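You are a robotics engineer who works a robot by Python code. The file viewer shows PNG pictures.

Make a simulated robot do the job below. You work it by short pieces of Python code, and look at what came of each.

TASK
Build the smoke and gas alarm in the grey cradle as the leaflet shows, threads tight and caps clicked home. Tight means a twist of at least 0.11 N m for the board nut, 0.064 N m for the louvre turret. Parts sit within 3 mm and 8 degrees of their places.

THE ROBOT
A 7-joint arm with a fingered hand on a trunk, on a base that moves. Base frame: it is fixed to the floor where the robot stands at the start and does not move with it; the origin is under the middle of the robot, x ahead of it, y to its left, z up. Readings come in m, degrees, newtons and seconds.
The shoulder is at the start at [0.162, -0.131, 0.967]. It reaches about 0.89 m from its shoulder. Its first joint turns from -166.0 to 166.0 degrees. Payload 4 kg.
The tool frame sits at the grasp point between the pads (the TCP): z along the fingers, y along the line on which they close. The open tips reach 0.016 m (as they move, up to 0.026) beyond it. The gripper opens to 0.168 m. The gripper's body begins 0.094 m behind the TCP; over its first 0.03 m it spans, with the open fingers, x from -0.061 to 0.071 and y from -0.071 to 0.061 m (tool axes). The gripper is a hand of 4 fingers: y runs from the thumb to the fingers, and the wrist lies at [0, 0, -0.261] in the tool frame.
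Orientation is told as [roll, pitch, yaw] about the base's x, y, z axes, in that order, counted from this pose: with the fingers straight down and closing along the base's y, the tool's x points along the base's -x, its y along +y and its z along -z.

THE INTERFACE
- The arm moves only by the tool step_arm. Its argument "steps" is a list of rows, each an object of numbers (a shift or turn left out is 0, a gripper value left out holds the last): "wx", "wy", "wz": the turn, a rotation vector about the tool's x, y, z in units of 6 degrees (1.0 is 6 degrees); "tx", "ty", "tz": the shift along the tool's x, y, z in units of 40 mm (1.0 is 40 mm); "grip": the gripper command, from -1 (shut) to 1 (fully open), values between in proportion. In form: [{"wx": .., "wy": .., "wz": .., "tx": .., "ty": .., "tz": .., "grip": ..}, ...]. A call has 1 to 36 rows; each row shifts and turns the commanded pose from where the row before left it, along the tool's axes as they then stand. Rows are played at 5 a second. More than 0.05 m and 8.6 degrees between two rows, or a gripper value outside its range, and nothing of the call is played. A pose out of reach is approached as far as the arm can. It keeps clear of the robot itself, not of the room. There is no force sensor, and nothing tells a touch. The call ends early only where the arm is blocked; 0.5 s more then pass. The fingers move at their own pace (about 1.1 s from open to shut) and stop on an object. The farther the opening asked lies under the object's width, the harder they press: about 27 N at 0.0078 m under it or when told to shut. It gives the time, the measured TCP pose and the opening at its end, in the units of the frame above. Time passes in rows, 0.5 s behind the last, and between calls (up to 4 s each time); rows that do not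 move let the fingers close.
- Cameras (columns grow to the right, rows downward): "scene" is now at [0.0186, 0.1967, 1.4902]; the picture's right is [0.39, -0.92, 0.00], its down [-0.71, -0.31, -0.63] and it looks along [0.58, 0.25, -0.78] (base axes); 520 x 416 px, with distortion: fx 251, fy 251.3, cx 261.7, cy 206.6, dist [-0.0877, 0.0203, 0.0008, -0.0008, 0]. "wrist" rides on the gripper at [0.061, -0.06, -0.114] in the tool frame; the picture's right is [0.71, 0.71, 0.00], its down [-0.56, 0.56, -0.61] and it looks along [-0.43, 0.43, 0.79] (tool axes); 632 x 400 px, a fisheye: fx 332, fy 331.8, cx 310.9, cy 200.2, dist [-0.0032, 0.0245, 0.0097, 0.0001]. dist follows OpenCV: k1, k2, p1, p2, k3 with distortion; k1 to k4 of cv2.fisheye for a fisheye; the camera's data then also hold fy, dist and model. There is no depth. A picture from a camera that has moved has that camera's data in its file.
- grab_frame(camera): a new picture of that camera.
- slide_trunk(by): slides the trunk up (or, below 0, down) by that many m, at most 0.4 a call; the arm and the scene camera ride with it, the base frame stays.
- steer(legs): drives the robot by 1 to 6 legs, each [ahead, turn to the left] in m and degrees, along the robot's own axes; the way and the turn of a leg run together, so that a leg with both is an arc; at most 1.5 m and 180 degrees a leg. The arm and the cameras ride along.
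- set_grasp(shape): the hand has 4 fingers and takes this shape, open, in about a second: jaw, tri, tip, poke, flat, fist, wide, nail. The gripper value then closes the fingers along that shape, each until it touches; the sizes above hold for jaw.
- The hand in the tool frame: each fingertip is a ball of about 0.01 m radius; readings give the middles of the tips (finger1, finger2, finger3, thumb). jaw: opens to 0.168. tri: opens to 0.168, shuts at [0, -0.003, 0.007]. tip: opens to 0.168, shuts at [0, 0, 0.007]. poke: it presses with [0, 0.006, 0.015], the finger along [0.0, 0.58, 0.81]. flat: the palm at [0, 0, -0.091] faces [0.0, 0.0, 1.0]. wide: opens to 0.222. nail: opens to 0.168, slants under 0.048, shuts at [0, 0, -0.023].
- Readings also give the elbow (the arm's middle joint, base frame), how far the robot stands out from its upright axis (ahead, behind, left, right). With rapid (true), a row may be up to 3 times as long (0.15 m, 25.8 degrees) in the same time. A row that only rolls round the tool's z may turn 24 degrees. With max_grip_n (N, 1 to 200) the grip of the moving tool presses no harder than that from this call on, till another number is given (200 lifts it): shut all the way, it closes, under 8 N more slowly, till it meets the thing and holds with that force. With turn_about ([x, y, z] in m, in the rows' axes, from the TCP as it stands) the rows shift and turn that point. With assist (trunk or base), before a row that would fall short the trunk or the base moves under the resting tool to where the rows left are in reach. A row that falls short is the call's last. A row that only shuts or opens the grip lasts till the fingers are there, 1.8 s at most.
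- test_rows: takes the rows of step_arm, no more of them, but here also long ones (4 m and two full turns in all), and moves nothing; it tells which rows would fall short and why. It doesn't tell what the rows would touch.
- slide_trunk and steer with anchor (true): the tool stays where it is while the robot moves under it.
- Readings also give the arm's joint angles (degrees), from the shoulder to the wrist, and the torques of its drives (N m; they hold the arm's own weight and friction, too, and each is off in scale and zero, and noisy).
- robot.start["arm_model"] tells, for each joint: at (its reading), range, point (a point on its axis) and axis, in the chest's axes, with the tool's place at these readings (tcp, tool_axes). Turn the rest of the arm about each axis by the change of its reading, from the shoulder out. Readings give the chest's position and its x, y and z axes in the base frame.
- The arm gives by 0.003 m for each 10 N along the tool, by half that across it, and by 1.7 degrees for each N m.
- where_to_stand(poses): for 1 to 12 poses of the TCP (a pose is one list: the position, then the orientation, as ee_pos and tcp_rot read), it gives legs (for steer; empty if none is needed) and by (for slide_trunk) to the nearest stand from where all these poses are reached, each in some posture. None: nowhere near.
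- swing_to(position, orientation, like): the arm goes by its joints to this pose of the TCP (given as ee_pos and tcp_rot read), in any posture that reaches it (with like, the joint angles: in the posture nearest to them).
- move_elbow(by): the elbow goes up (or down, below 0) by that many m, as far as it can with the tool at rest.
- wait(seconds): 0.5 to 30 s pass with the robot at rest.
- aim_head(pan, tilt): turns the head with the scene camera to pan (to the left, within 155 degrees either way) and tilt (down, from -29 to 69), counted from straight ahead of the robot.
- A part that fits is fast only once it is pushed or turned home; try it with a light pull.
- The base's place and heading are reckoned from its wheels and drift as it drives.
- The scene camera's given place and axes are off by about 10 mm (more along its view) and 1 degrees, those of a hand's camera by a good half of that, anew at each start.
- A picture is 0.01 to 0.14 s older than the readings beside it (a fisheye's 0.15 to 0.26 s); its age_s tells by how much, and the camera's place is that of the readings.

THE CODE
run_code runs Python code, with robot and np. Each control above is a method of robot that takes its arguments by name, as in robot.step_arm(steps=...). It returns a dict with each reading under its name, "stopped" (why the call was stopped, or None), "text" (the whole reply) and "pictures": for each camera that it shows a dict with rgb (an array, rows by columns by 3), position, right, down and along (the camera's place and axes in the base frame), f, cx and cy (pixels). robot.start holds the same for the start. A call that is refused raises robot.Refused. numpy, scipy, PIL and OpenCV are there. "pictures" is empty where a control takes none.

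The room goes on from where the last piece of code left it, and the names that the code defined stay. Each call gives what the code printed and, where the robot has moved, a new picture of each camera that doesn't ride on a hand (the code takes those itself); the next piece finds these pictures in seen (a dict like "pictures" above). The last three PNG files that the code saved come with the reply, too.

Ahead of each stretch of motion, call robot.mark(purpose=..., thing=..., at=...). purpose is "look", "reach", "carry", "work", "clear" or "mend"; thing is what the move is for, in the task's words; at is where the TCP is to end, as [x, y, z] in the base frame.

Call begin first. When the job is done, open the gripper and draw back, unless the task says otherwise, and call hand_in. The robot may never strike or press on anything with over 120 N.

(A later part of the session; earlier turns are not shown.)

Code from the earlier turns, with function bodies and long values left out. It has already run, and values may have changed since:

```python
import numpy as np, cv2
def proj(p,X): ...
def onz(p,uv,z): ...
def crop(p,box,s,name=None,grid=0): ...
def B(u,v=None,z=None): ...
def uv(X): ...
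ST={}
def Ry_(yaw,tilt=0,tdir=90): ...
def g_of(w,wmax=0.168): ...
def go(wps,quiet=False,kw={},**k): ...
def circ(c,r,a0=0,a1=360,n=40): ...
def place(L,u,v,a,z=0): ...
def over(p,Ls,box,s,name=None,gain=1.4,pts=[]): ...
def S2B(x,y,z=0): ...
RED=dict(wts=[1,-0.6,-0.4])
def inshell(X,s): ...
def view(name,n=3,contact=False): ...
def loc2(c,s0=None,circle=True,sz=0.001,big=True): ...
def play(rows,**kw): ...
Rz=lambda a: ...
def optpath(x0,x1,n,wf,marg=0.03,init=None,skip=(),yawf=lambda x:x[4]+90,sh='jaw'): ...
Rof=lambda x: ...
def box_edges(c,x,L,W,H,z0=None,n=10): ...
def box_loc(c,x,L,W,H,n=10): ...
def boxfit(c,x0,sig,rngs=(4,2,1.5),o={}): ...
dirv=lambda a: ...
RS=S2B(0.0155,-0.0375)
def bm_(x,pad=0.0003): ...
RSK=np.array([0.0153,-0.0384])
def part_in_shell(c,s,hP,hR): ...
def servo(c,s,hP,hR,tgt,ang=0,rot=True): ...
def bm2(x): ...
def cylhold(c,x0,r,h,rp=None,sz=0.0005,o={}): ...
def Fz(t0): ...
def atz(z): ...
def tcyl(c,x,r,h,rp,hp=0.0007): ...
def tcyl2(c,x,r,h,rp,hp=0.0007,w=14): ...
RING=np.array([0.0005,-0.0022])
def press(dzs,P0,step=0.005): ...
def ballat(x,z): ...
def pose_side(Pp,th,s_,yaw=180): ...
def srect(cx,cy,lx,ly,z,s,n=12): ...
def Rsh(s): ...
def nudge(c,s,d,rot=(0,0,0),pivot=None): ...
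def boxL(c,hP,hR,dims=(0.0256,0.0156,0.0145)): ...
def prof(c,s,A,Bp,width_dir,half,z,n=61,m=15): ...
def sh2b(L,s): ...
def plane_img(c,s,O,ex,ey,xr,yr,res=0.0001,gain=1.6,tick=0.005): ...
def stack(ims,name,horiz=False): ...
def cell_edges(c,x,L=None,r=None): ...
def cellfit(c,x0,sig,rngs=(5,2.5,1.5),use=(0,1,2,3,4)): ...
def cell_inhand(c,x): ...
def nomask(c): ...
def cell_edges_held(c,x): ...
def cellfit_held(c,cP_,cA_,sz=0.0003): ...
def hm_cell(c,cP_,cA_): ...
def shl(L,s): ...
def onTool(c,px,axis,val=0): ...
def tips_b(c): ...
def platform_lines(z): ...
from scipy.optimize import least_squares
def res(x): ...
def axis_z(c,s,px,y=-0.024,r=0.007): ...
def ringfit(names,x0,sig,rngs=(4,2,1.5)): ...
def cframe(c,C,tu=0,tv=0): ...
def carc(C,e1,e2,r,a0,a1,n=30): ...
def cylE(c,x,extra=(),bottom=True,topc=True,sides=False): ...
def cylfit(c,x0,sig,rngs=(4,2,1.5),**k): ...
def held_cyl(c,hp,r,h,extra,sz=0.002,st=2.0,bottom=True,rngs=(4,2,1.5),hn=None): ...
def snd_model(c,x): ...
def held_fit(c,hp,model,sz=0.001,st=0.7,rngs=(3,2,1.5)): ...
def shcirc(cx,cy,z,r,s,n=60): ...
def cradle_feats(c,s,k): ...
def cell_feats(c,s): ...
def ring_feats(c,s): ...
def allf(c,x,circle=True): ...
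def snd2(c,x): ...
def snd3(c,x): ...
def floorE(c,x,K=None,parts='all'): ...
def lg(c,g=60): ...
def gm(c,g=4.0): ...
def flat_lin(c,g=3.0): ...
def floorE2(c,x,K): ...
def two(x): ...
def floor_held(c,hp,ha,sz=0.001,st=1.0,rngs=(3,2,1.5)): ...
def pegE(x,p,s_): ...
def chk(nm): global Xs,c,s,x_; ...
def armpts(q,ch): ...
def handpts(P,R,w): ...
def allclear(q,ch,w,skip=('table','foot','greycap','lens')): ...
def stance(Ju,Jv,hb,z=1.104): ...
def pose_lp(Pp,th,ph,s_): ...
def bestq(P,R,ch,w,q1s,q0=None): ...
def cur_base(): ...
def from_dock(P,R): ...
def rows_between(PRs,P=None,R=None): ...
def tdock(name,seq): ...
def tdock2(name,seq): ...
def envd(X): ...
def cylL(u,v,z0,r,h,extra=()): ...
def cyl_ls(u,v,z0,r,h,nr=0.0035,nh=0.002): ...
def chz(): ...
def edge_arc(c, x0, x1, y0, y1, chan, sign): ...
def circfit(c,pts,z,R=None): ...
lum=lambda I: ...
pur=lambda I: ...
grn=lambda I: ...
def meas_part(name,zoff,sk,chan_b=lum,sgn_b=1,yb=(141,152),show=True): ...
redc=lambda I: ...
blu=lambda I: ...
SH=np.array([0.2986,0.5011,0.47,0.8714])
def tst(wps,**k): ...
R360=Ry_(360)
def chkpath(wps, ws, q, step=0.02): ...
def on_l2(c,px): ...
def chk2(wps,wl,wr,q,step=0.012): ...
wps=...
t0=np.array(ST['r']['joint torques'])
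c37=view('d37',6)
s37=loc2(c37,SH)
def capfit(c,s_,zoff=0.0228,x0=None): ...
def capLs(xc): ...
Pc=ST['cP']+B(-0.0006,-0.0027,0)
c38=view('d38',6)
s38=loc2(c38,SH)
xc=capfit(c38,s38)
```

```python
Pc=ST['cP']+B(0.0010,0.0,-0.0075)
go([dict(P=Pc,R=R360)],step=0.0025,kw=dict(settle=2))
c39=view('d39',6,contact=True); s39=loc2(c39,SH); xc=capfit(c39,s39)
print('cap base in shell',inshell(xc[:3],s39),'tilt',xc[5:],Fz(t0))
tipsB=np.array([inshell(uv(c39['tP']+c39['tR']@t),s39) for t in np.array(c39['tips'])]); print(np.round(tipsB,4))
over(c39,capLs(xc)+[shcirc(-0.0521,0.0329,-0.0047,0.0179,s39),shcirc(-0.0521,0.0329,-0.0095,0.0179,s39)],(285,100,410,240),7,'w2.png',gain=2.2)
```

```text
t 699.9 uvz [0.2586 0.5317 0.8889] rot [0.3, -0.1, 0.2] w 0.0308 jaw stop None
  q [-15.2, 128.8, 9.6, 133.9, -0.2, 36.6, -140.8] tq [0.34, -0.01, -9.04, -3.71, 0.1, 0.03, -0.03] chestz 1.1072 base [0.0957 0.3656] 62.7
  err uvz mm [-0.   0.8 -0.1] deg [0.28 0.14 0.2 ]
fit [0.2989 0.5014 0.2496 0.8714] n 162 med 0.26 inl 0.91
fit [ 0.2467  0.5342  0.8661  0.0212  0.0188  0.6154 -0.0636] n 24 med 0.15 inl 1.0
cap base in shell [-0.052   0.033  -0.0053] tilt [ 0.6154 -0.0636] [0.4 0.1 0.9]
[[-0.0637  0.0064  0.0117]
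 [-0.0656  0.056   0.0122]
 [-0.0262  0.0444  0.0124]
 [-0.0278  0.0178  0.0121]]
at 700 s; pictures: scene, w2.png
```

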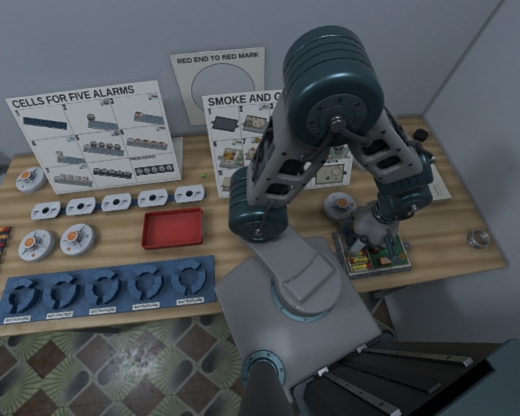

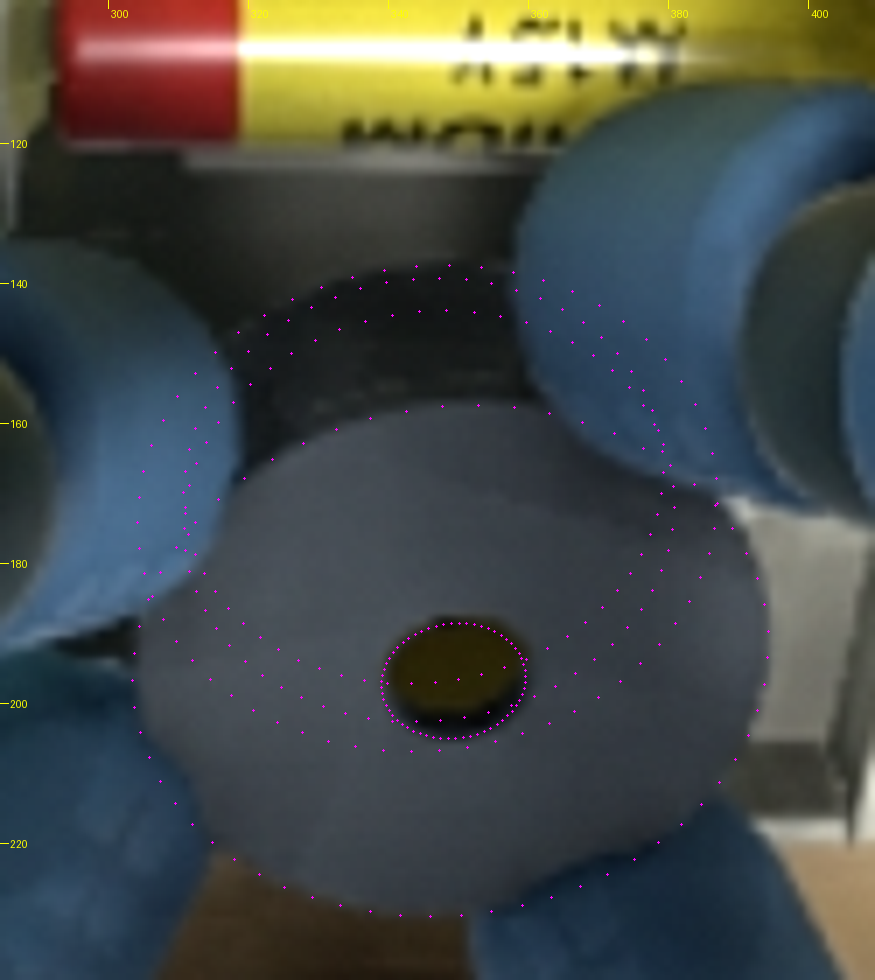

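```python
go([dict(P=ST['cP']-np.array([0,0,0.0007]),R=R360)],kw=dict(settle=2,max_grip_n=2),quiet=True)
robot.mark(purpose="clear",thing="grey cap",at=list(map(float,ST['cP']+np.array([0,0,0.022]))))
rows=[dict(grip=float(g_of(w_))) for w_ in (0.02,0.03,0.04,0.05,0.058,0.062)]+[dict(grip=float(g_of(0.062)))]
r=play(rows)
c40=view('d40',6); s40=loc2(c40,SH)
def capfree(c,s_,z0=-0.007,sz=0.003):
    C0=place(np.array([[-0.0521,0.0329,z0]]),*s_)[0]
    x=cylfit(c,[C0[0],C0[1],C0[2],0.0212,0.0188,0,0],[0.001,0.001,sz,1e-5,1e-5,2,2],extra=[(0.0048,0.0188)],rngs=(5,3,2))
    return x[0] if isinstance(x,tuple) else x
xc=capfree(c40,s40)
print('cap base in shell',inshell(xc[:3],s40),'tilt',xc[5:],Fz(t0))
over(c40,capLs(xc)+[shcirc(-0.0521,0.0329,-0.0095,0.0179,s40)],(285,100,410,240),7,'w2.png',gain=2.2)
```

```text
err uvz mm [0.2 0.9 0.6] deg [0.21 0.21 0.3 ]
t 703.8 q7 -139.8 P [0.2584 0.5359 0.8922] err [-0.2  5.   3.9] tq [2.34, 2.56, -5.26, -2.38, 2.74, -0.52, -0.06] tips [[47, 0, 6], [-1, 40, 7], [-41, 0, 7], [0, -39, 6]]
fit [0.299  0.5015 0.2774 0.8716] n 136 med 0.23 inl 0.93
fit [ 0.2467  0.5347  0.8627  0.0212  0.0188 -0.2015  0.2213] n 66 med 0.13 inl 0.97
cap base in shell [-0.0521  0.0334 -0.0089] tilt [-0.2015  0.2213] [-1.5  9.7 14.7]
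at 704 s; pictures: scene, w2.png
```

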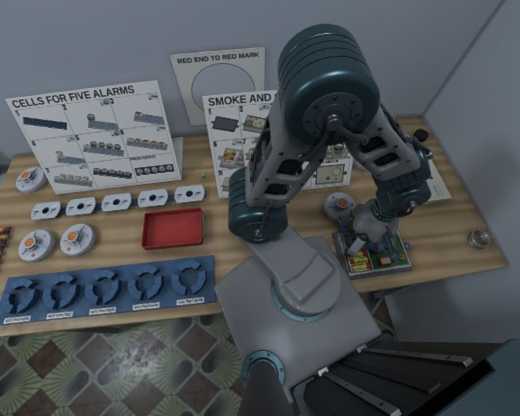

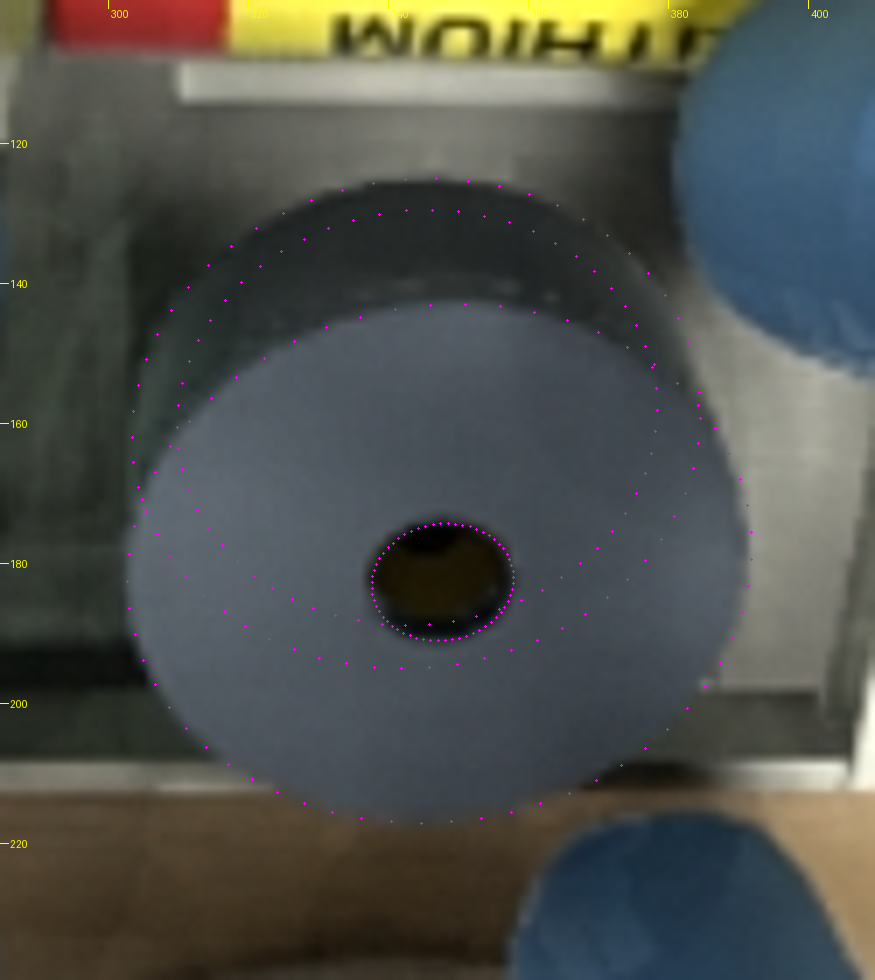

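```python
Pp=B(S2B(-0.0521,0.0329,0.0098+0.019))
robot.mark(purpose="work",thing="grey cap",at=list(map(float,Pp-np.array([0,0,0.003]))))
go([dict(P=ST['cP']+B(0,0.002,0.022),R=R360),dict(P=Pp+np.array([0,0,0.011]),R=R360,g=-1)],step=0.012,blend=0.004,kw=dict(settle=4,max_grip_n=200))
t0=np.array(ST['r']['joint torques'])
c41=view('d41',4); s41=loc2(c41,SH)
tipsB=np.array([inshell(uv(c41['tP']+c41['tR']@t),s41) for t in np.array(c41['tips'])]); print(np.round(tipsB,4),tipsB.mean(0))
P0=ST['cP']+B(-0.0521-tipsB.mean(0)[0],0.0329-tipsB.mean(0)[1],0)
gap=tipsB.mean(0)[2]-0.0113-0.0098
for dz in (gap+0.003,gap+0.007,gap+0.011):
    go([dict(P=P0-np.array([0,0,dz]),R=R360)],step=0.004,kw=dict(settle=1),quiet=True)
    print(np.round(uv(ST['P']),4),Fz(t0),chz())
```

```text
t 706.3 uvz [0.2461 0.5351 0.9107] rot [0.1, 0.0, 0.3] w 0.0029 jaw stop None
  q [-16.8, 129.2, 4.2, 135.3, 0.0, 40.6, -139.7] tq [0.34, 0.04, -8.54, -4.21, 0.07, -0.04, -0.03] chestz 1.1063 base [0.0957 0.3656] 62.7
  err uvz mm [-0.2  1.6 -0.5] deg [0.07 0.07 0.3 ]
fit [0.2986 0.5009 0.2484 0.8722] n 185 med 0.22 inl 0.97
[[-0.0788  0.0073  0.0317]
 [-0.0594  0.0415  0.0292]
 [-0.0441  0.0418  0.0299]
 [-0.0459  0.0279  0.0297]] [-0.057   0.0296  0.0302]
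  err uvz mm [-1.   0.8  3.1] deg [-0.    0.14  0.2 ]
[0.2502 0.5377 0.9022] [-1.9 -1.3  6.7] 1.1063
  err uvz mm [0.3 2.3 5.6] deg [ 0.28 -0.28  0.2 ]
[0.2515 0.5392 0.9007] [-0.4  0.9 17.6] 1.1065
  err uvz mm [0.5 2.2 9.2] deg [ 0.43 -0.42  0.3 ]
[0.2517 0.539  0.9003] [-1.4  2.9 25.3] 1.1068
at 710 s; pictures: scene
```

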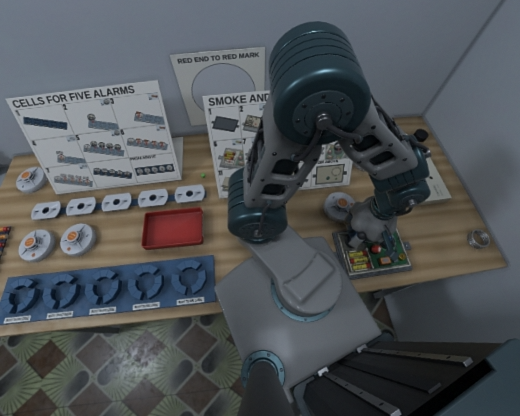

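```python
c42=view('d42',5,contact=True); s42=loc2(c42,SH)
print(np.round(c42['tips'],4))
tipsB=np.array([inshell(uv(c42['tP']+c42['tR']@t),s42) for t in np.array(c42['tips'])]); print(np.round(tipsB,4))
crop(c41,(0,0,632,400),2,'w.png',grid=20)
crop(c42,(0,0,632,400),2,'w2.png',grid=20)
```

```text
fit [0.299  0.5015 0.3752 0.8722] n 172 med 0.19 inl 0.98
[[ 0.0095 -0.0003  0.0072]
 [ 0.      0.0081  0.0081]
 [-0.0085  0.001   0.0075]
 [-0.0005 -0.0076  0.0067]]
[[-0.053   0.0305  0.0213]
 [-0.0522  0.0432  0.0205]
 [-0.0411  0.0442  0.0211]
 [-0.0407  0.0324  0.0219]]
at 710 s; pictures: w.png, w2.png
```

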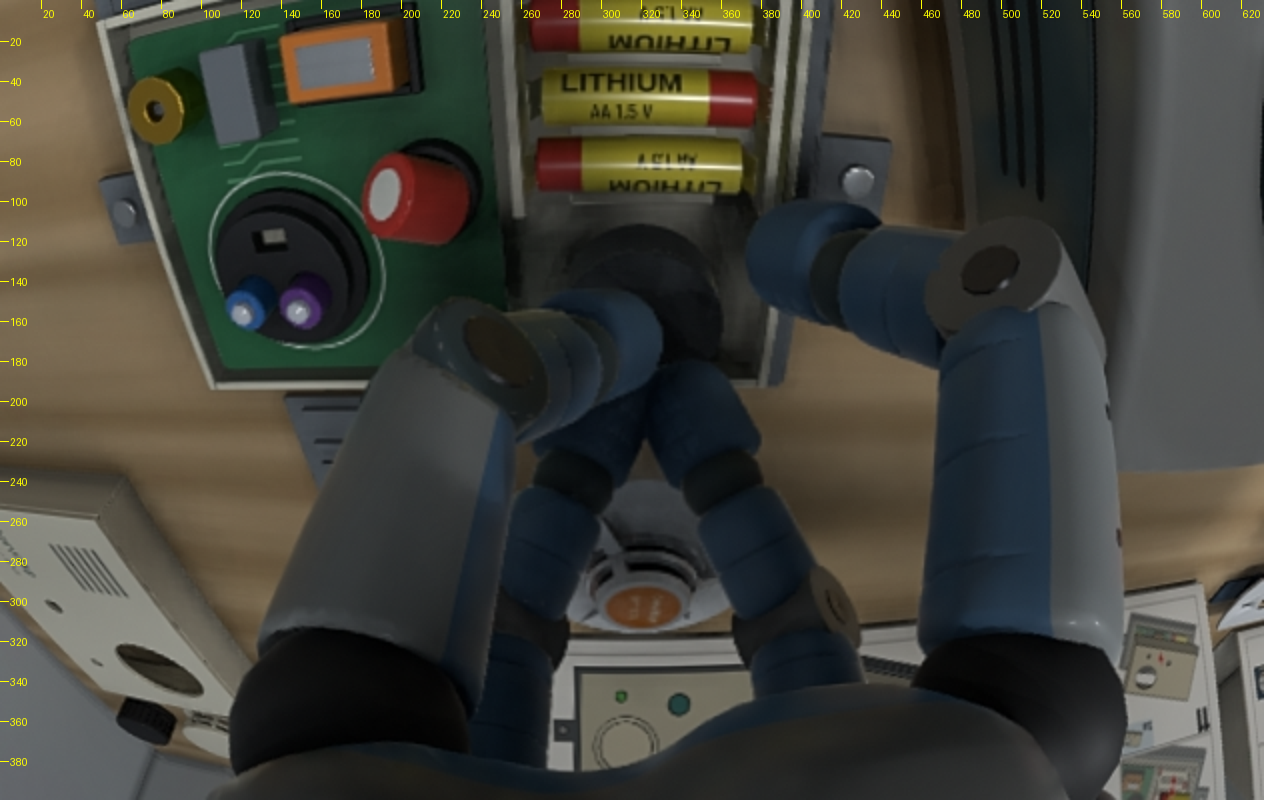

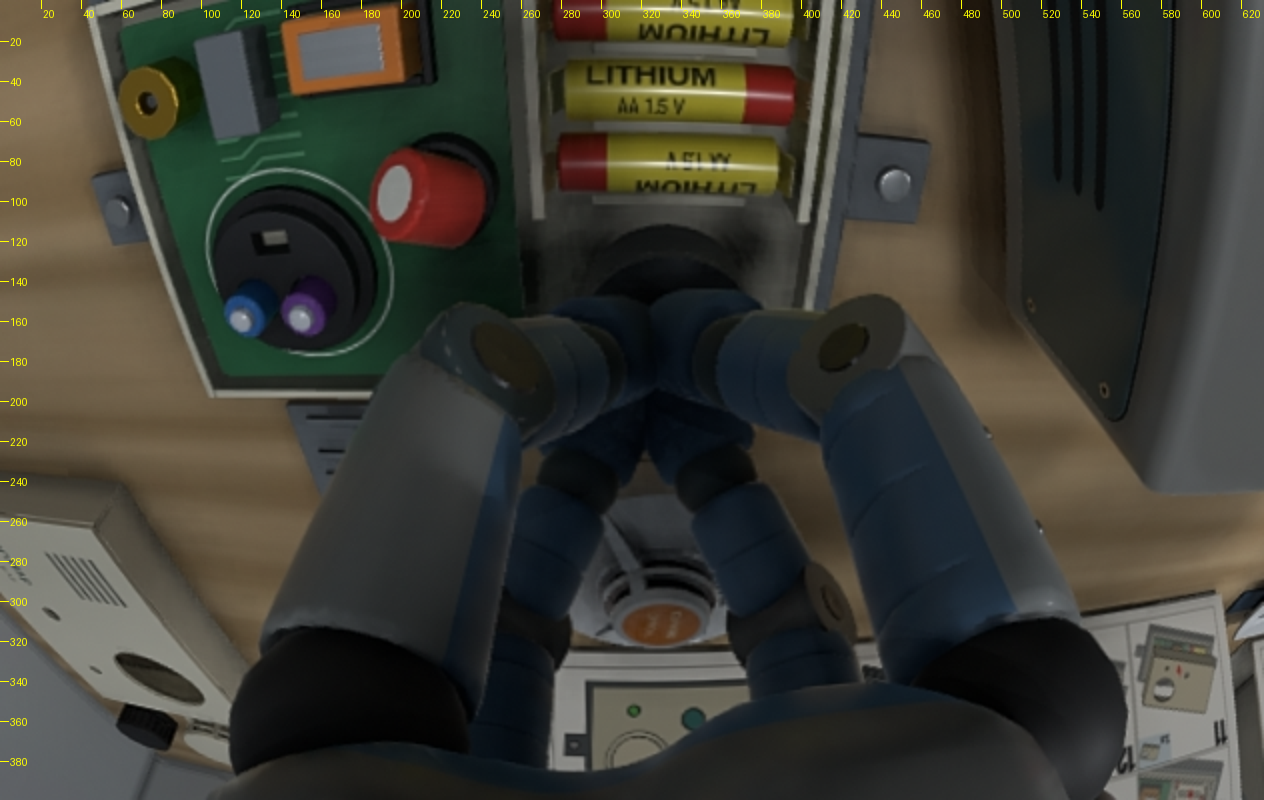

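```python
crop(c42,(165,50,265,140),10,'w2.png',grid=10)
crop(c40,(150,40,290,170),7,'w3.png',grid=10)
crop(c39,(150,40,290,170),7,'w.png',grid=10)
print(RSK if 'RSK' in globals() else None, RS, RED, RING)
```

```text
[ 0.0153 -0.0384] [0.3186 0.4631 0.8722] {'wts': [1, -0.6, -0.4]} [ 0.0005 -0.0022]
at 710 s; pictures: w2.png, w3.png, w.png
```

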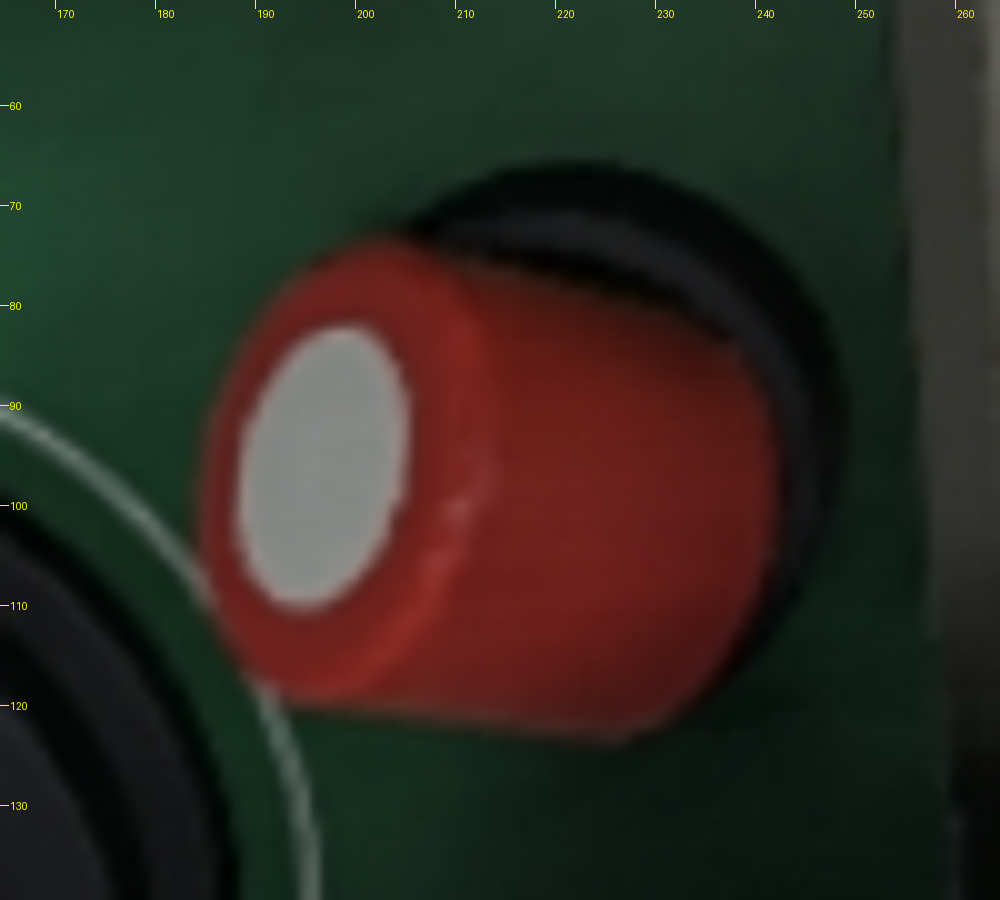

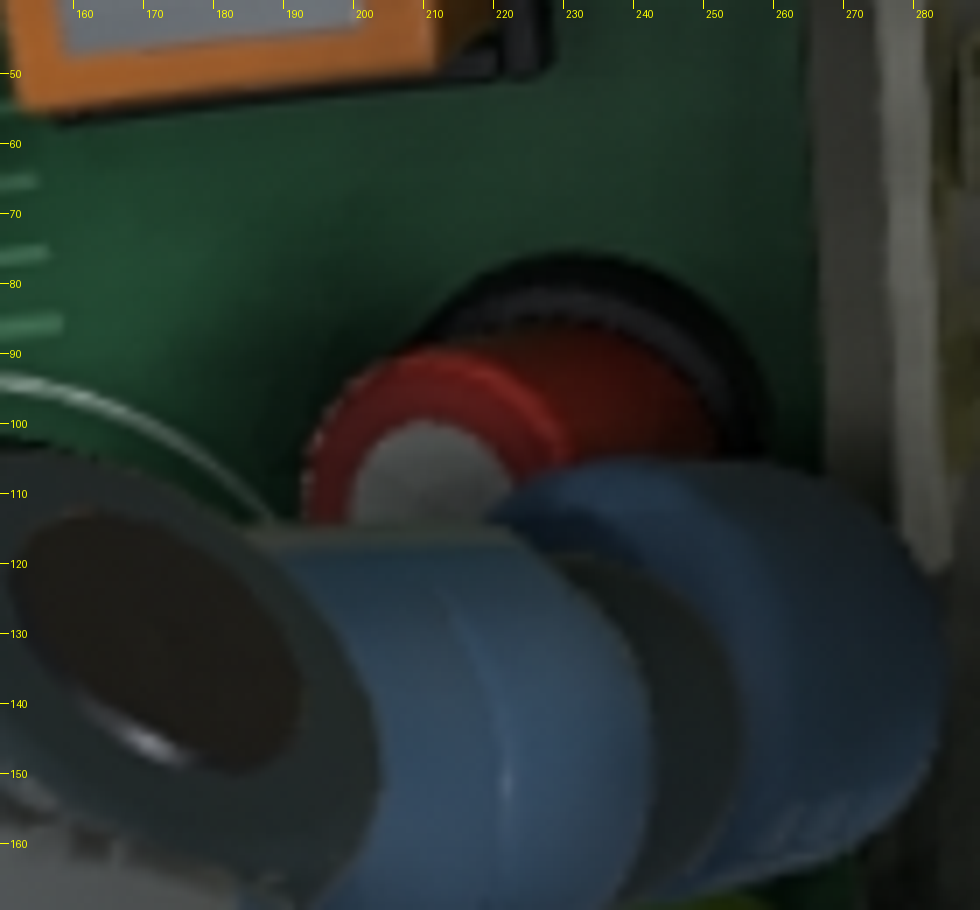

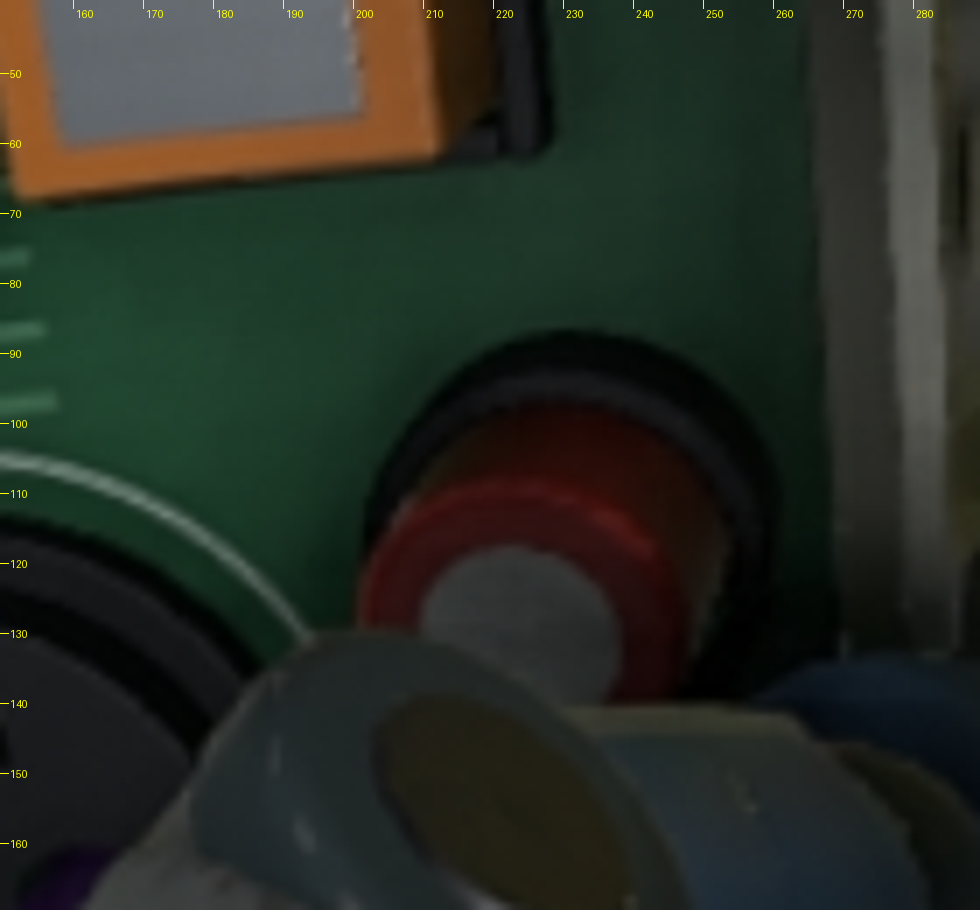

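```python
from skimage import measure if False else None
```

```text
Traceback (most recent call last):
  File "code365", line 2
    from skimage import measure if False else None
                                ^^
SyntaxError: invalid syntax
at 710 s; pictures: none, as the robot has not moved
```

```python
def blob_contour(c,box,fn,up=6):
    x0,y0,x1,y1=box
    I=c['rgb'][y0:y1,x0:x1].astype(np.float32)
    Iu=cv2.resize(I,None,fx=up,fy=up,interpolation=cv2.INTER_CUBIC)
    m=(fn(Iu)>0).astype(np.uint8)
    cs_,_=cv2.findContours(m,cv2.RETR_EXTERNAL,cv2.CHAIN_APPROX_NONE)
    k=max(cs_,key=cv2.contourArea)[:,0,:].astype(float)
    return (k+0.5)/up-0.5+np.array([x0,y0])
def axis_frame(n):
    n=n/np.linalg.norm(n); a=np.cross(n,[0,1,0.]); a/=np.linalg.norm(a); return n,a,np.cross(n,a)
def circ3(C,n,r,N=72):
    n,a,b=axis_frame(n); t=np.linspace(0,2*np.pi,N,endpoint=False)[:,None]
    return C+r*(np.cos(t)*a+np.sin(t)*b)
def pj(c,Xuv): return np.array(proj(c,np.array([B(x) for x in Xuv]))).reshape(-1,2)
def hull_d(pts,poly):
    h=cv2.convexHull(poly.astype(np.float32))
    return np.array([cv2.pointPolygonTest(h,(float(p[0]),float(p[1])),True) for p in pts])
def red_obs(c,box):
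    out=blob_contour(c,box,lambda I:I[...,0]-1.35*I[...,1]-6)
    Iall=c['rgb'].astype(float)
    wh=blob_contour(c,box,lambda I:np.minimum(I[...,1]-0.62*np.percentile(I[...,2],97),I[...,0]-0.85*I[...,1]))
    return out[::8],wh[::6]
def red_res(x,obs,RR=0.0100,HH=0.018,RW=0.0062):
    C=x[:3]; n=np.array([np.tan(np.radians(x[3])),np.tan(np.radians(x[4])),1.]); n/=np.linalg.norm(n)
    res=[]
    for c,s_,out,wh in obs:
        f=lambda L:pj(c,place(L,*s_))
        body=np.vstack([f(circ3(C,n,RR)),f(circ3(C+n*(HH-0.001),n,RR)),f(circ3(C+n*HH,n,RR-0.001))])
        res+=list(hull_d(out,body))+list(hull_d(wh,f(circ3(C+n*HH,n,RW))))
    return np.array(res)
o42=red_obs(c42,(175,66,250,130)); o41=red_obs(c41,(172,68,244,128))
obs=[(c42,s42,*o42),(c41,s41,*o41)]
o=least_squares(lambda x:red_res(np.r_[x[:3]/1000,x[3:5]],obs,RW=x[5]/1000),[0,0,4,30,-10,6.2],loss='soft_l1',f_scale=0.4,diff_step=None,x_scale=[1,1,1,3,3,1],jac='3-point',method='trf',max_nfev=60) if False else None
def numfit(fun,x0,h,it=25,fs=0.5):
    x=np.array(x0,float)
    for k in range(it):
        r0=fun(x); J=np.array([(fun(x+np.eye(len(x))[i]*h[i])-fun(x-np.eye(len(x))[i]*h[i]))/(2*h[i]) for i in range(len(x))]).T
        w=1/np.sqrt(1+(r0/(fs*(3 if k<5 else 1)))**2)
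        dx=np.linalg.lstsq(J*w[:,None],-r0*w,rcond=None)[0]; x+=dx*0.8
        if np.all(np.abs(dx)<np.array(h)*0.1): break
    return x,fun(x)
xr5,res=numfit(lambda x:red_res(np.r_[x[:3]/1000,x[3:5]],obs,RW=x[5]/1000),[0,0,4,30,-10,6.2],[.2,.2,.2,.5,.5,.1])
print(np.round(xr5,2),np.median(np.abs(res)))
def red_Ls(x,s_):
    C=x[:3]/1000; n=np.array([np.tan(np.radians(x[3])),np.tan(np.radians(x[4])),1.]); n/=np.linalg.norm(n)
    return [place(L,*s_) for L in (circ3(C,n,0.01),circ3(C+n*0.018,n,0.01),circ3(C+n*0.018,n,0.0062))],C,n
Ls,C,n=red_Ls(xr5,s42)
print('base',C,'axis',n,'tilt',np.degrees(np.arccos(n[2])),'dir',np.degrees(np.arctan2(n[1],n[0])),'top',C+n*0.018)
b_=circ3(C,n,0.01); print('low edge',b_[np.argmin(b_[:,2])],'high edge',b_[np.argmax(b_[:,2])])
over(c42,Ls+[shcirc(0.0005,-0.0022,0.004,0.013,s42),shcirc(0.0005,-0.0022,0.004,0.011,s42),shcirc(0.0005,-0.0022,-0.002,0.013,s42)],(165,50,265,140),10,'w2.png',gain=2.2)
```

```text
[ -2.88   0.4    4.04  38.64 -33.1    6.07] 0.16983771169218287
base [-0.0029  0.0004  0.004 ] axis [ 0.5564 -0.4537  0.6961] tilt 45.885200728855914 dir -39.19451258970679 top [ 0.0071 -0.0078  0.0166]
low edge [ 0.0025 -0.0041 -0.0031] high edge [-0.0082  0.0049  0.0112]
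at 710 s; pictures: w2.png
```

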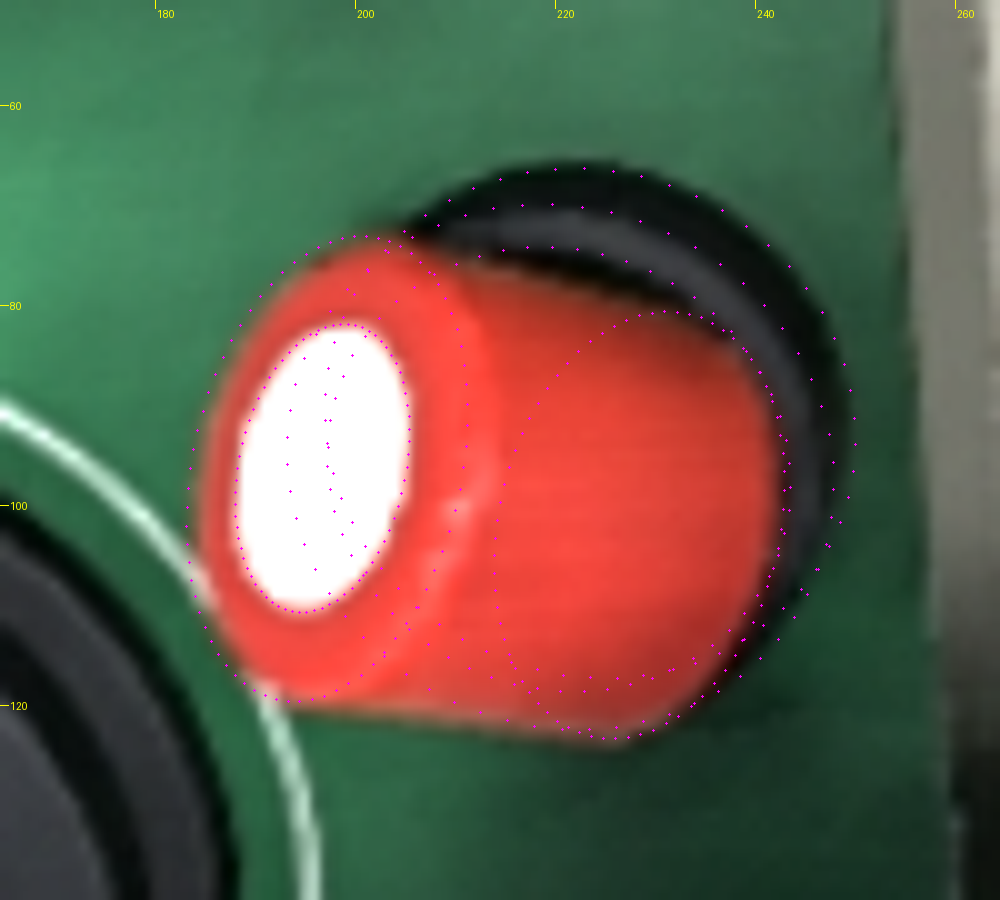

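```python
robot.mark(purpose="clear",thing="grey cap",at=list(map(float,B(S2B(-0.0521,0.0329,0.055)))))
Pu=B(S2B(-0.0521,0.0329,0.055))
go([dict(P=ST['cP']+np.array([0,0,0.028]),R=R360),dict(P=Pu,R=R360,g=g_of(0.048))],step=0.015,blend=0.004,kw=dict(settle=3))
c43=view('d43',8); s43=loc2(c43,SH)
xc=capfree(c43,s43,-0.009)
print('cap base in shell',inshell(xc[:3],s43),'tilt',xc[5:],np.round(c43['tips'],4))
over(c43,capLs(xc),(270,90,380,200),8,'w2.png',gain=2.2)
crop(c43,(0,0,632,400),2,'w.png',grid=20)
```

```text
t 711.6 uvz [0.2471 0.5356 0.9259] rot [0.1, -0.1, 0.2] w 0.048 jaw stop None
  q [-16.8, 129.2, 1.7, 134.2, 0.0, 44.2, -139.7] tq [0.23, -0.02, -7.9, -4.52, 0.08, -0.04, 0.01] chestz 1.1055 base [0.0957 0.3656] 62.7
  err uvz mm [ 0.9  2.1 -0.5] deg [0.14 0.   0.2 ]
fit [0.2988 0.5007 0.2721 0.8717] n 168 med 0.23 inl 0.96
fit [ 0.2469  0.534   0.8612  0.0212  0.0188 -0.2418 -0.5288] n 48 med 0.12 inl 0.92
cap base in shell [-0.0517  0.0335 -0.0105] tilt [-0.2418 -0.5288] [[ 0.0328 -0.0006  0.0071]
 [ 0.0002  0.0326  0.0059]
 [-0.0327  0.0001  0.0058]
 [ 0.0002 -0.0331  0.007 ]]
at 712 s; pictures: scene, w2.png, w.png
```

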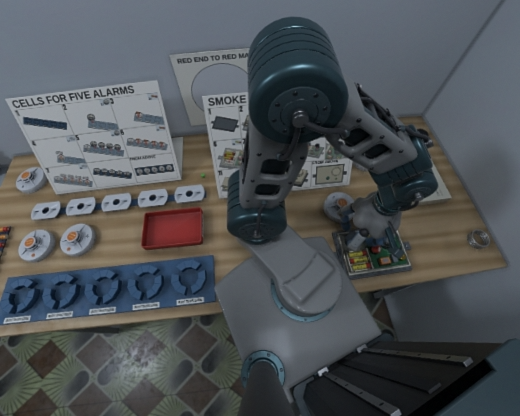

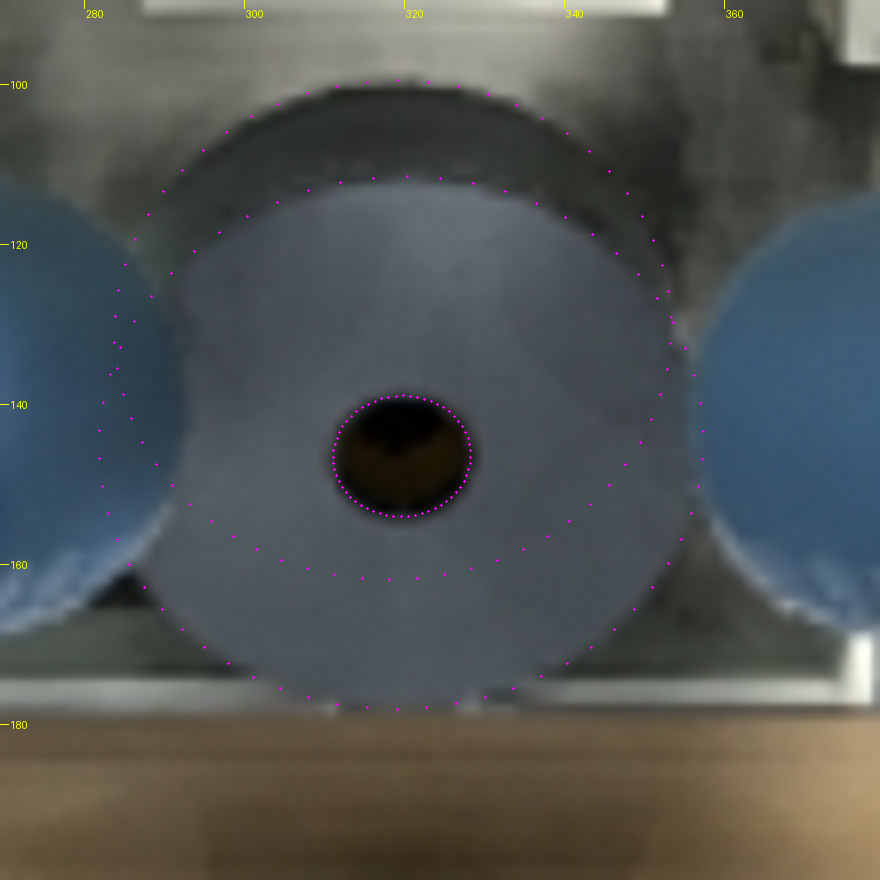

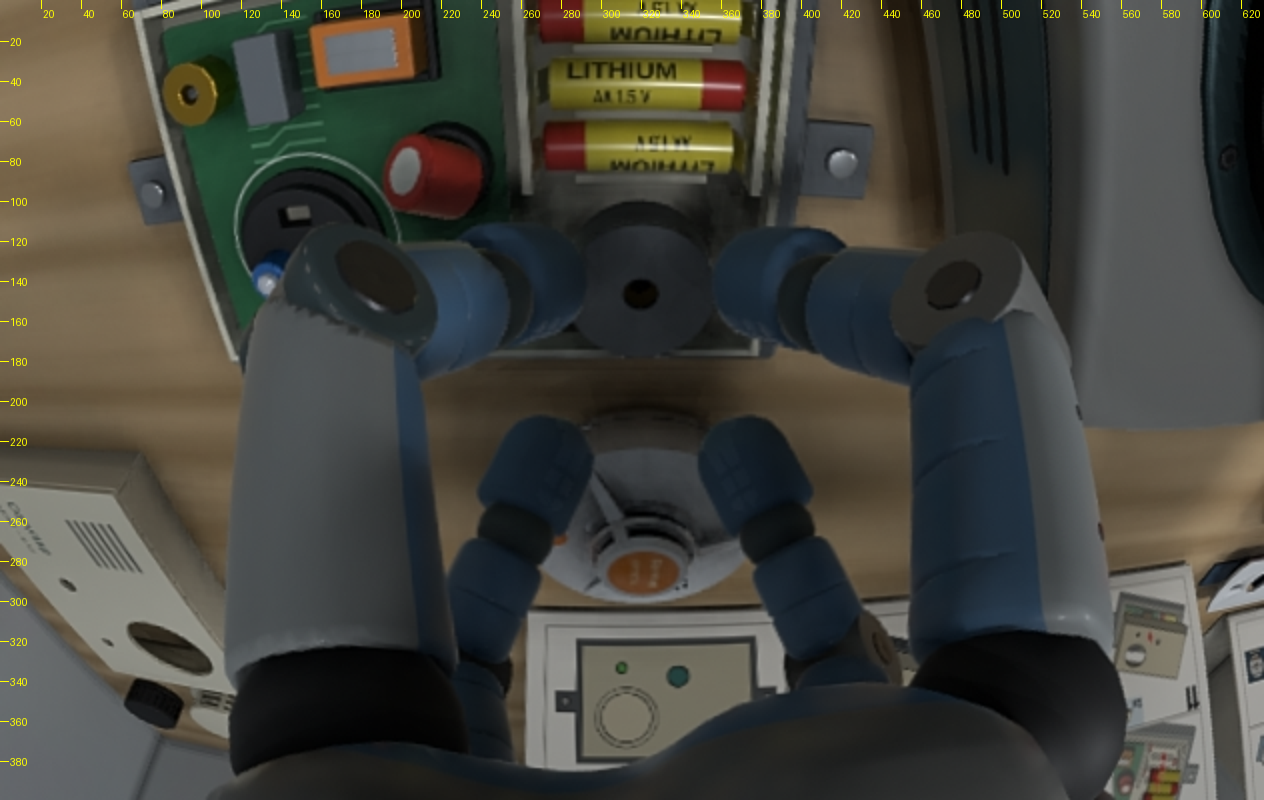

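```python
crop(c43,(140,0,420,130),4,'w2.png',grid=10)
f=lambda px,z:np.round(inshell(uv(onz(c43,px,s43[3]+z)),s43),4)
print('wall R end',f((260.5,97),0.007),f((266,97),0.007),'wall L end',f((375,97),0.007),f((380,97),0.007))
print('cell3',f((272,73),-0.0025),f((366,73),-0.0025),'cell2',f((320,42),-0.0025),'rib',f((288,89),-0.003),f((352,89),-0.003))
print('brown',f((155,12),0.012),f((203,8),0.012),f((160,45),0.012),f((208,39),0.012))
print('relay',f((117,20),0.009),f((134,17),0.009),f((124,62),0.009),f((141,60),0.009))
o43=red_obs(c43,(185,60,250,118))
obs=[(c42,s42,*o42),(c41,s41,*o41),(c43,s43,*o43)]
xr5,res=numfit(lambda x:red_res(np.r_[x[:3]/1000,x[3:5]],obs,RR=0.0098,RW=x[5]/1000),xr5,[.2,.2,.2,.5,.5,.1])
print(np.round(xr5,2),np.median(np.abs(res)))
```

```text
wall R end [-0.0205  0.0037  0.007 ] [-0.0234  0.0038  0.007 ] wall L end [-0.0806  0.0037  0.007 ] [-0.0833  0.0036  0.007 ]
cell3 [-0.0262 -0.0066 -0.0025] [-0.0766 -0.0068 -0.0025] cell2 [-0.0517 -0.0234 -0.0025] rib [-0.0345  0.003  -0.003 ] [-0.0695  0.0029 -0.003 ]
brown [ 0.0282 -0.047   0.012 ] [ 0.0035 -0.0457  0.012 ] [ 0.0282 -0.0299  0.012 ] [ 0.0025 -0.0301  0.012 ]
relay [ 0.052  -0.0464  0.009 ] [ 0.0417 -0.0462  0.009 ] [ 0.0527 -0.0233  0.009 ] [ 0.0421 -0.0229  0.009 ]
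[ -3.37  -0.2    5.67  38.07 -33.1    5.98] 0.1751143336842498
at 712 s; pictures: w2.png
```

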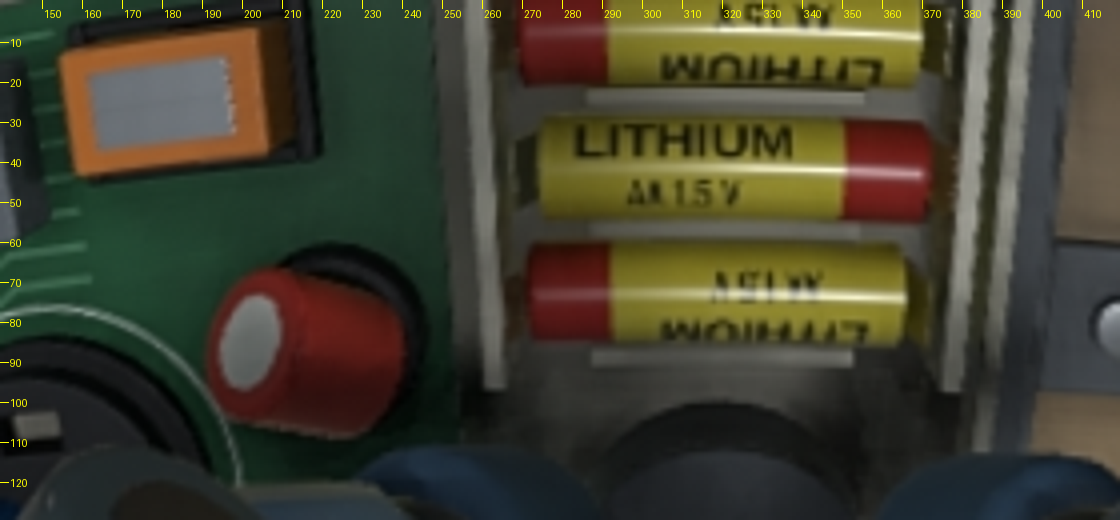

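```python
def sd_cyl(X,cx,cy,r,zt):
    d=np.hypot(X[:,0]-cx,X[:,1]-cy)-r; h=X[:,2]-zt
    return np.where((d>0)&(h>0),np.hypot(d,h),np.maximum(d,h))
def sd_box(X,x0,x1,y0,y1,zt):
    dx=np.maximum(x0-X[:,0],X[:,0]-x1); dy=np.maximum(y0-X[:,1],X[:,1]-y1); h=X[:,2]-zt
    D=np.stack([dx,dy,h],1); return np.linalg.norm(np.maximum(D,0),axis=1)+np.minimum(D.max(1),0)
def sd_tcyl(X,C,n,r,h):
    a=(X-C)@n; d=np.linalg.norm((X-C)-a[:,None]*n,axis=1)-r; e=np.maximum(-a,a-h)
    return np.where((d>0)&(e>0),np.hypot(d,e),np.maximum(d,e))
REDC=np.array([-0.0032,0.0001,0.005]); REDN=np.array([0.55,-0.457,0.70]); REDN/=np.linalg.norm(REDN)
INS={'purple':lambda X:np.minimum(sd_cyl(X,0.0371,0.0216,0.006,0.0153),sd_cyl(X,0.0371,0.0216,0.0035,0.0175)),
 'blue':lambda X:np.minimum(sd_cyl(X,0.0543,0.0216,0.006,0.0153),sd_cyl(X,0.0543,0.0216,0.0035,0.0175)),
 'floor':lambda X:np.minimum(sd_cyl(X,0.0457,0.0175,0.0202,0.0073),sd_cyl(X,0.0457,0.0175,0.0235,0.0024)),
 'brown':lambda X:sd_box(X,0.0025,0.0285,-0.047,-0.0298,0.012),'relay':lambda X:sd_box(X,0.041,0.053,-0.0465,-0.023,0.009),
 'nut1':lambda X:sd_cyl(X,-0.0035,0.0397,0.0092,0.009),'nut2':lambda X:sd_cyl(X,0.069,-0.034,0.0092,0.009),
 'grey':lambda X:sd_cyl(X,-0.052,0.0333,0.0212,0.009),
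 'wallR':lambda X:sd_box(X,-0.0235,-0.0205,-0.055,0.0038,0.007),'wallL':lambda X:sd_box(X,-0.0835,-0.0805,-0.055,0.0038,0.007),
 'cells':lambda X:np.minimum(sd_tcyl(X,np.array([-0.077,-0.0067,-0.0025]),np.array([1.,0,0]),0.0072,0.051),sd_box(X,-0.077,-0.026,-0.047,-0.0067,0.0047)),
 'ring':lambda X:sd_cyl(X,0.0005,-0.0022,0.013,0.004),'board':lambda X:sd_box(X,-0.017,0.082,-0.052,0.052,-0.002),
 'rim':lambda X:np.min([sd_box(X,-0.09,0.09,0.057,0.066,0),sd_box(X,-0.09,0.09,-0.066,-0.057,0),sd_box(X,-0.096,-0.087,-0.06,0.06,0),sd_box(X,0.087,0.096,-0.06,0.06,0)],axis=0),
 'red':lambda X:sd_tcyl(X,REDC,REDN,0.01,0.018)}
FDIR=np.array([[1,0,0],[0,1,0],[-1,0,0],[0,-1,0.]])
def finger_pts(r):
    w=2*(r-0.0092); kr=0.0552+(w-0.02)*0.34 if w<0.04 else 0.062+(w-0.04)*0.33
    kz=-0.0416-(w-0.02)*0.11
    t=np.linspace(0,1,9)
    a=np.stack([r+(kr-r)*t,0.0068+(kz-0.0068)*t],1); ra=0.0113+0.0025*t
    b=np.stack([kr+(0.037-kr)*t,kz+(-0.1003-kz)*t],1); rb=np.full(9,0.0145)
    return np.vstack([a,b]),np.r_[ra,rb]
def hand_shell(Ps,Rs,rs):
    X=[];Rd=[];nm=[]
    for i,(d,r) in enumerate(zip(FDIR,rs)):
        a,ra=finger_pts(r); X.append(a[:,:1]*d+a[:,1:]*np.array([0,0,1.])); Rd.append(ra); nm+=['f%d.%d'%(i,k) for k in range(len(a))]
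    X.append(np.array([[0.067,-0.067,-0.125]])); Rd.append([0.022]); nm.append('cam')
    return np.vstack(X)@Rs.T+Ps,np.concatenate(Rd),nm
def ins_clear(Ps,Rs,rs,skip=(),top=4):
    X,Rd,nm=hand_shell(Ps,Rs,rs); o=[]
    for k,f_ in INS.items():
        if k in skip: continue
        d=f_(X)-Rd; i=np.argmin(d); o.append((round(float(d[i])*1e3,1),k,nm[i]))
    return sorted(o)[:top]
def Rshell(R): # base rotation -> shell axes
    return Rz_s().T@np.array([uv(R[:,i]) for i in range(3)]).T
def Rz_s(s_=None):
    a=np.radians((SH if s_ is None else s_)[2]); return np.array([[np.cos(a),-np.sin(a),0],[np.sin(a),np.cos(a),0],[0,0,1]])
def Rbase(Rs): 
    M=Rz_s()@Rs; return np.array([B(M[:,i]) for i in range(3)]).T
for yaw in (340,350,355,360,365,370,380):
    for tz in (0.012,0.0105):
        print(yaw,tz,ins_clear(np.array([-0.052,0.0333,tz+0.0068]),Rshell(Ry_(yaw)),[0.033]*4,skip=('grey',)))
```

```text
340 0.012 [(-0.9, 'cells', 'f3.0'), (-0.2, 'nut1', 'f2.0'), (0.7, 'rim', 'f1.0'), (3.6, 'board', 'f2.0')]
340 0.0105 [(-2.1, 'cells', 'f3.0'), (-0.8, 'rim', 'f1.0'), (-0.5, 'nut1', 'f2.0'), (2.2, 'board', 'f2.0')]
350 0.012 [(-0.1, 'wallR', 'f3.0'), (0.7, 'rim', 'f1.0'), (0.7, 'wallL', 'f0.0'), (0.9, 'cells', 'f3.0')]
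350 0.0105 [(-0.8, 'rim', 'f1.0'), (-0.6, 'wallR', 'f3.0'), (-0.2, 'cells', 'f3.0'), (0.1, 'wallL', 'f0.0')]
355 0.012 [(-1.4, 'wallR', 'f3.0'), (-1.0, 'wallL', 'f0.0'), (0.7, 'rim', 'f1.0'), (2.0, 'cells', 'f3.0')]
355 0.0105 [(-2.1, 'wallR', 'f3.0'), (-1.6, 'wallL', 'f0.0'), (-0.8, 'rim', 'f1.0'), (1.0, 'cells', 'f3.0')]
360 0.012 [(-1.8, 'wallL', 'f0.0'), (-1.8, 'wallR', 'f3.0'), (0.7, 'rim', 'f1.0'), (3.4, 'cells', 'f3.0')]
360 0.0105 [(-2.5, 'wallL', 'f0.0'), (-2.5, 'wallR', 'f3.0'), (-0.8, 'rim', 'f1.0'), (2.5, 'cells', 'f3.0')]
365 0.012 [(-1.6, 'wallL', 'f0.0'), (-1.2, 'wallR', 'f3.0'), (0.7, 'rim', 'f2.0'), (2.3, 'cells', 'f0.0')]
365 0.0105 [(-2.3, 'wallL', 'f0.0'), (-1.9, 'wallR', 'f3.0'), (-0.8, 'rim', 'f2.0'), (1.3, 'cells', 'f0.0')]
370 0.012 [(-0.4, 'wallL', 'f0.0'), (0.3, 'wallR', 'f3.0'), (0.7, 'rim', 'f2.0'), (1.1, 'cells', 'f0.0')]
370 0.0105 [(-1.0, 'wallL', 'f0.0'), (-0.8, 'rim', 'f2.0'), (-0.3, 'wallR', 'f3.0'), (-0.0, 'cells', 'f0.0')]
380 0.012 [(-0.8, 'cells', 'f0.0'), (0.7, 'rim', 'f2.0'), (3.6, 'board', 'f3.0'), (3.9, 'wallL', 'f0.0')]
380 0.0105 [(-2.0, 'cells', 'f0.0'), (-0.8, 'rim', 'f2.0'), (2.2, 'board', 'f3.0'), (3.4, 'wallL', 'f0.0')]
at 712 s; pictures: none, as the robot has not moved
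```

```python
def to_shell_cmd(c,s_,Ps):
    # commanded position that brings the true TCP to Ps (shell frame), from the view c
    tgt=B(place(np.array([Ps]),*s_)[0]); return ST['cP']+(tgt-c['tP'])
R350=Ry_(351)
Pc=to_shell_cmd(c43,s43,np.array([-0.052,0.0333,0.0192]))
robot.mark(purpose="work",thing="grey cap",at=list(map(float,Pc)))
t0=np.array(ST['r']['joint torques'])
go([dict(P=Pc+np.array([0,0,0.015]),R=R350),dict(P=Pc,R=R350)],step=0.009,blend=0.003,kw=dict(settle=1))
print(Fz(t0))
r=play([dict(grip=-1)]*5,max_grip_n=7)
c44=view('d44',5); s44=loc2(c44,SH); t1=np.array(ST['r']['joint torques'])
tipsB=np.array([inshell(uv(c44['tP']+c44['tR']@t),s44) for t in np.array(c44['tips'])]); print(np.round(tipsB,4),Fz(t0))
crop(c44,(160,40,480,280),4,'w2.png',grid=10)
```

```text
t 713.1 uvz [0.2473 0.5341 0.8898] rot [0.2, 0.1, -9.2] w 0.0484 jaw stop None
  q [-14.3, 128.1, 7.2, 137.1, -0.1, 35.9, -131.7] tq [-0.12, -0.2, -8.88, -3.63, 0.14, -0.16, 0.02] chestz 1.1055 base [0.0957 0.3656] 62.7
  err uvz mm [ 1.   1.5 -0.9] deg [ 0.1  0.2 -0.2]
[0.4 0.  0.2]
t 714.6 q7 -131.7 P [0.2471 0.5342 0.8901] err [ 0.8  1.6 -0.6] tq [0.3, -0.16, -8.68, -4.01, 0.09, -0.08, -0.05] tips [[26, 1, 6], [0, 27, 6], [-27, 0, 6], [0, -26, 6]]
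fit [0.2981 0.5014 0.3109 0.8719] n 171 med 0.24 inl 0.94
[[-0.0731  0.0176  0.0128]
 [-0.0672  0.0543  0.0129]
 [-0.0297  0.0483  0.0125]
 [-0.0362  0.0112  0.0132]] [ 0.3 -0.  -0.4]
at 715 s; pictures: scene, w2.png
```

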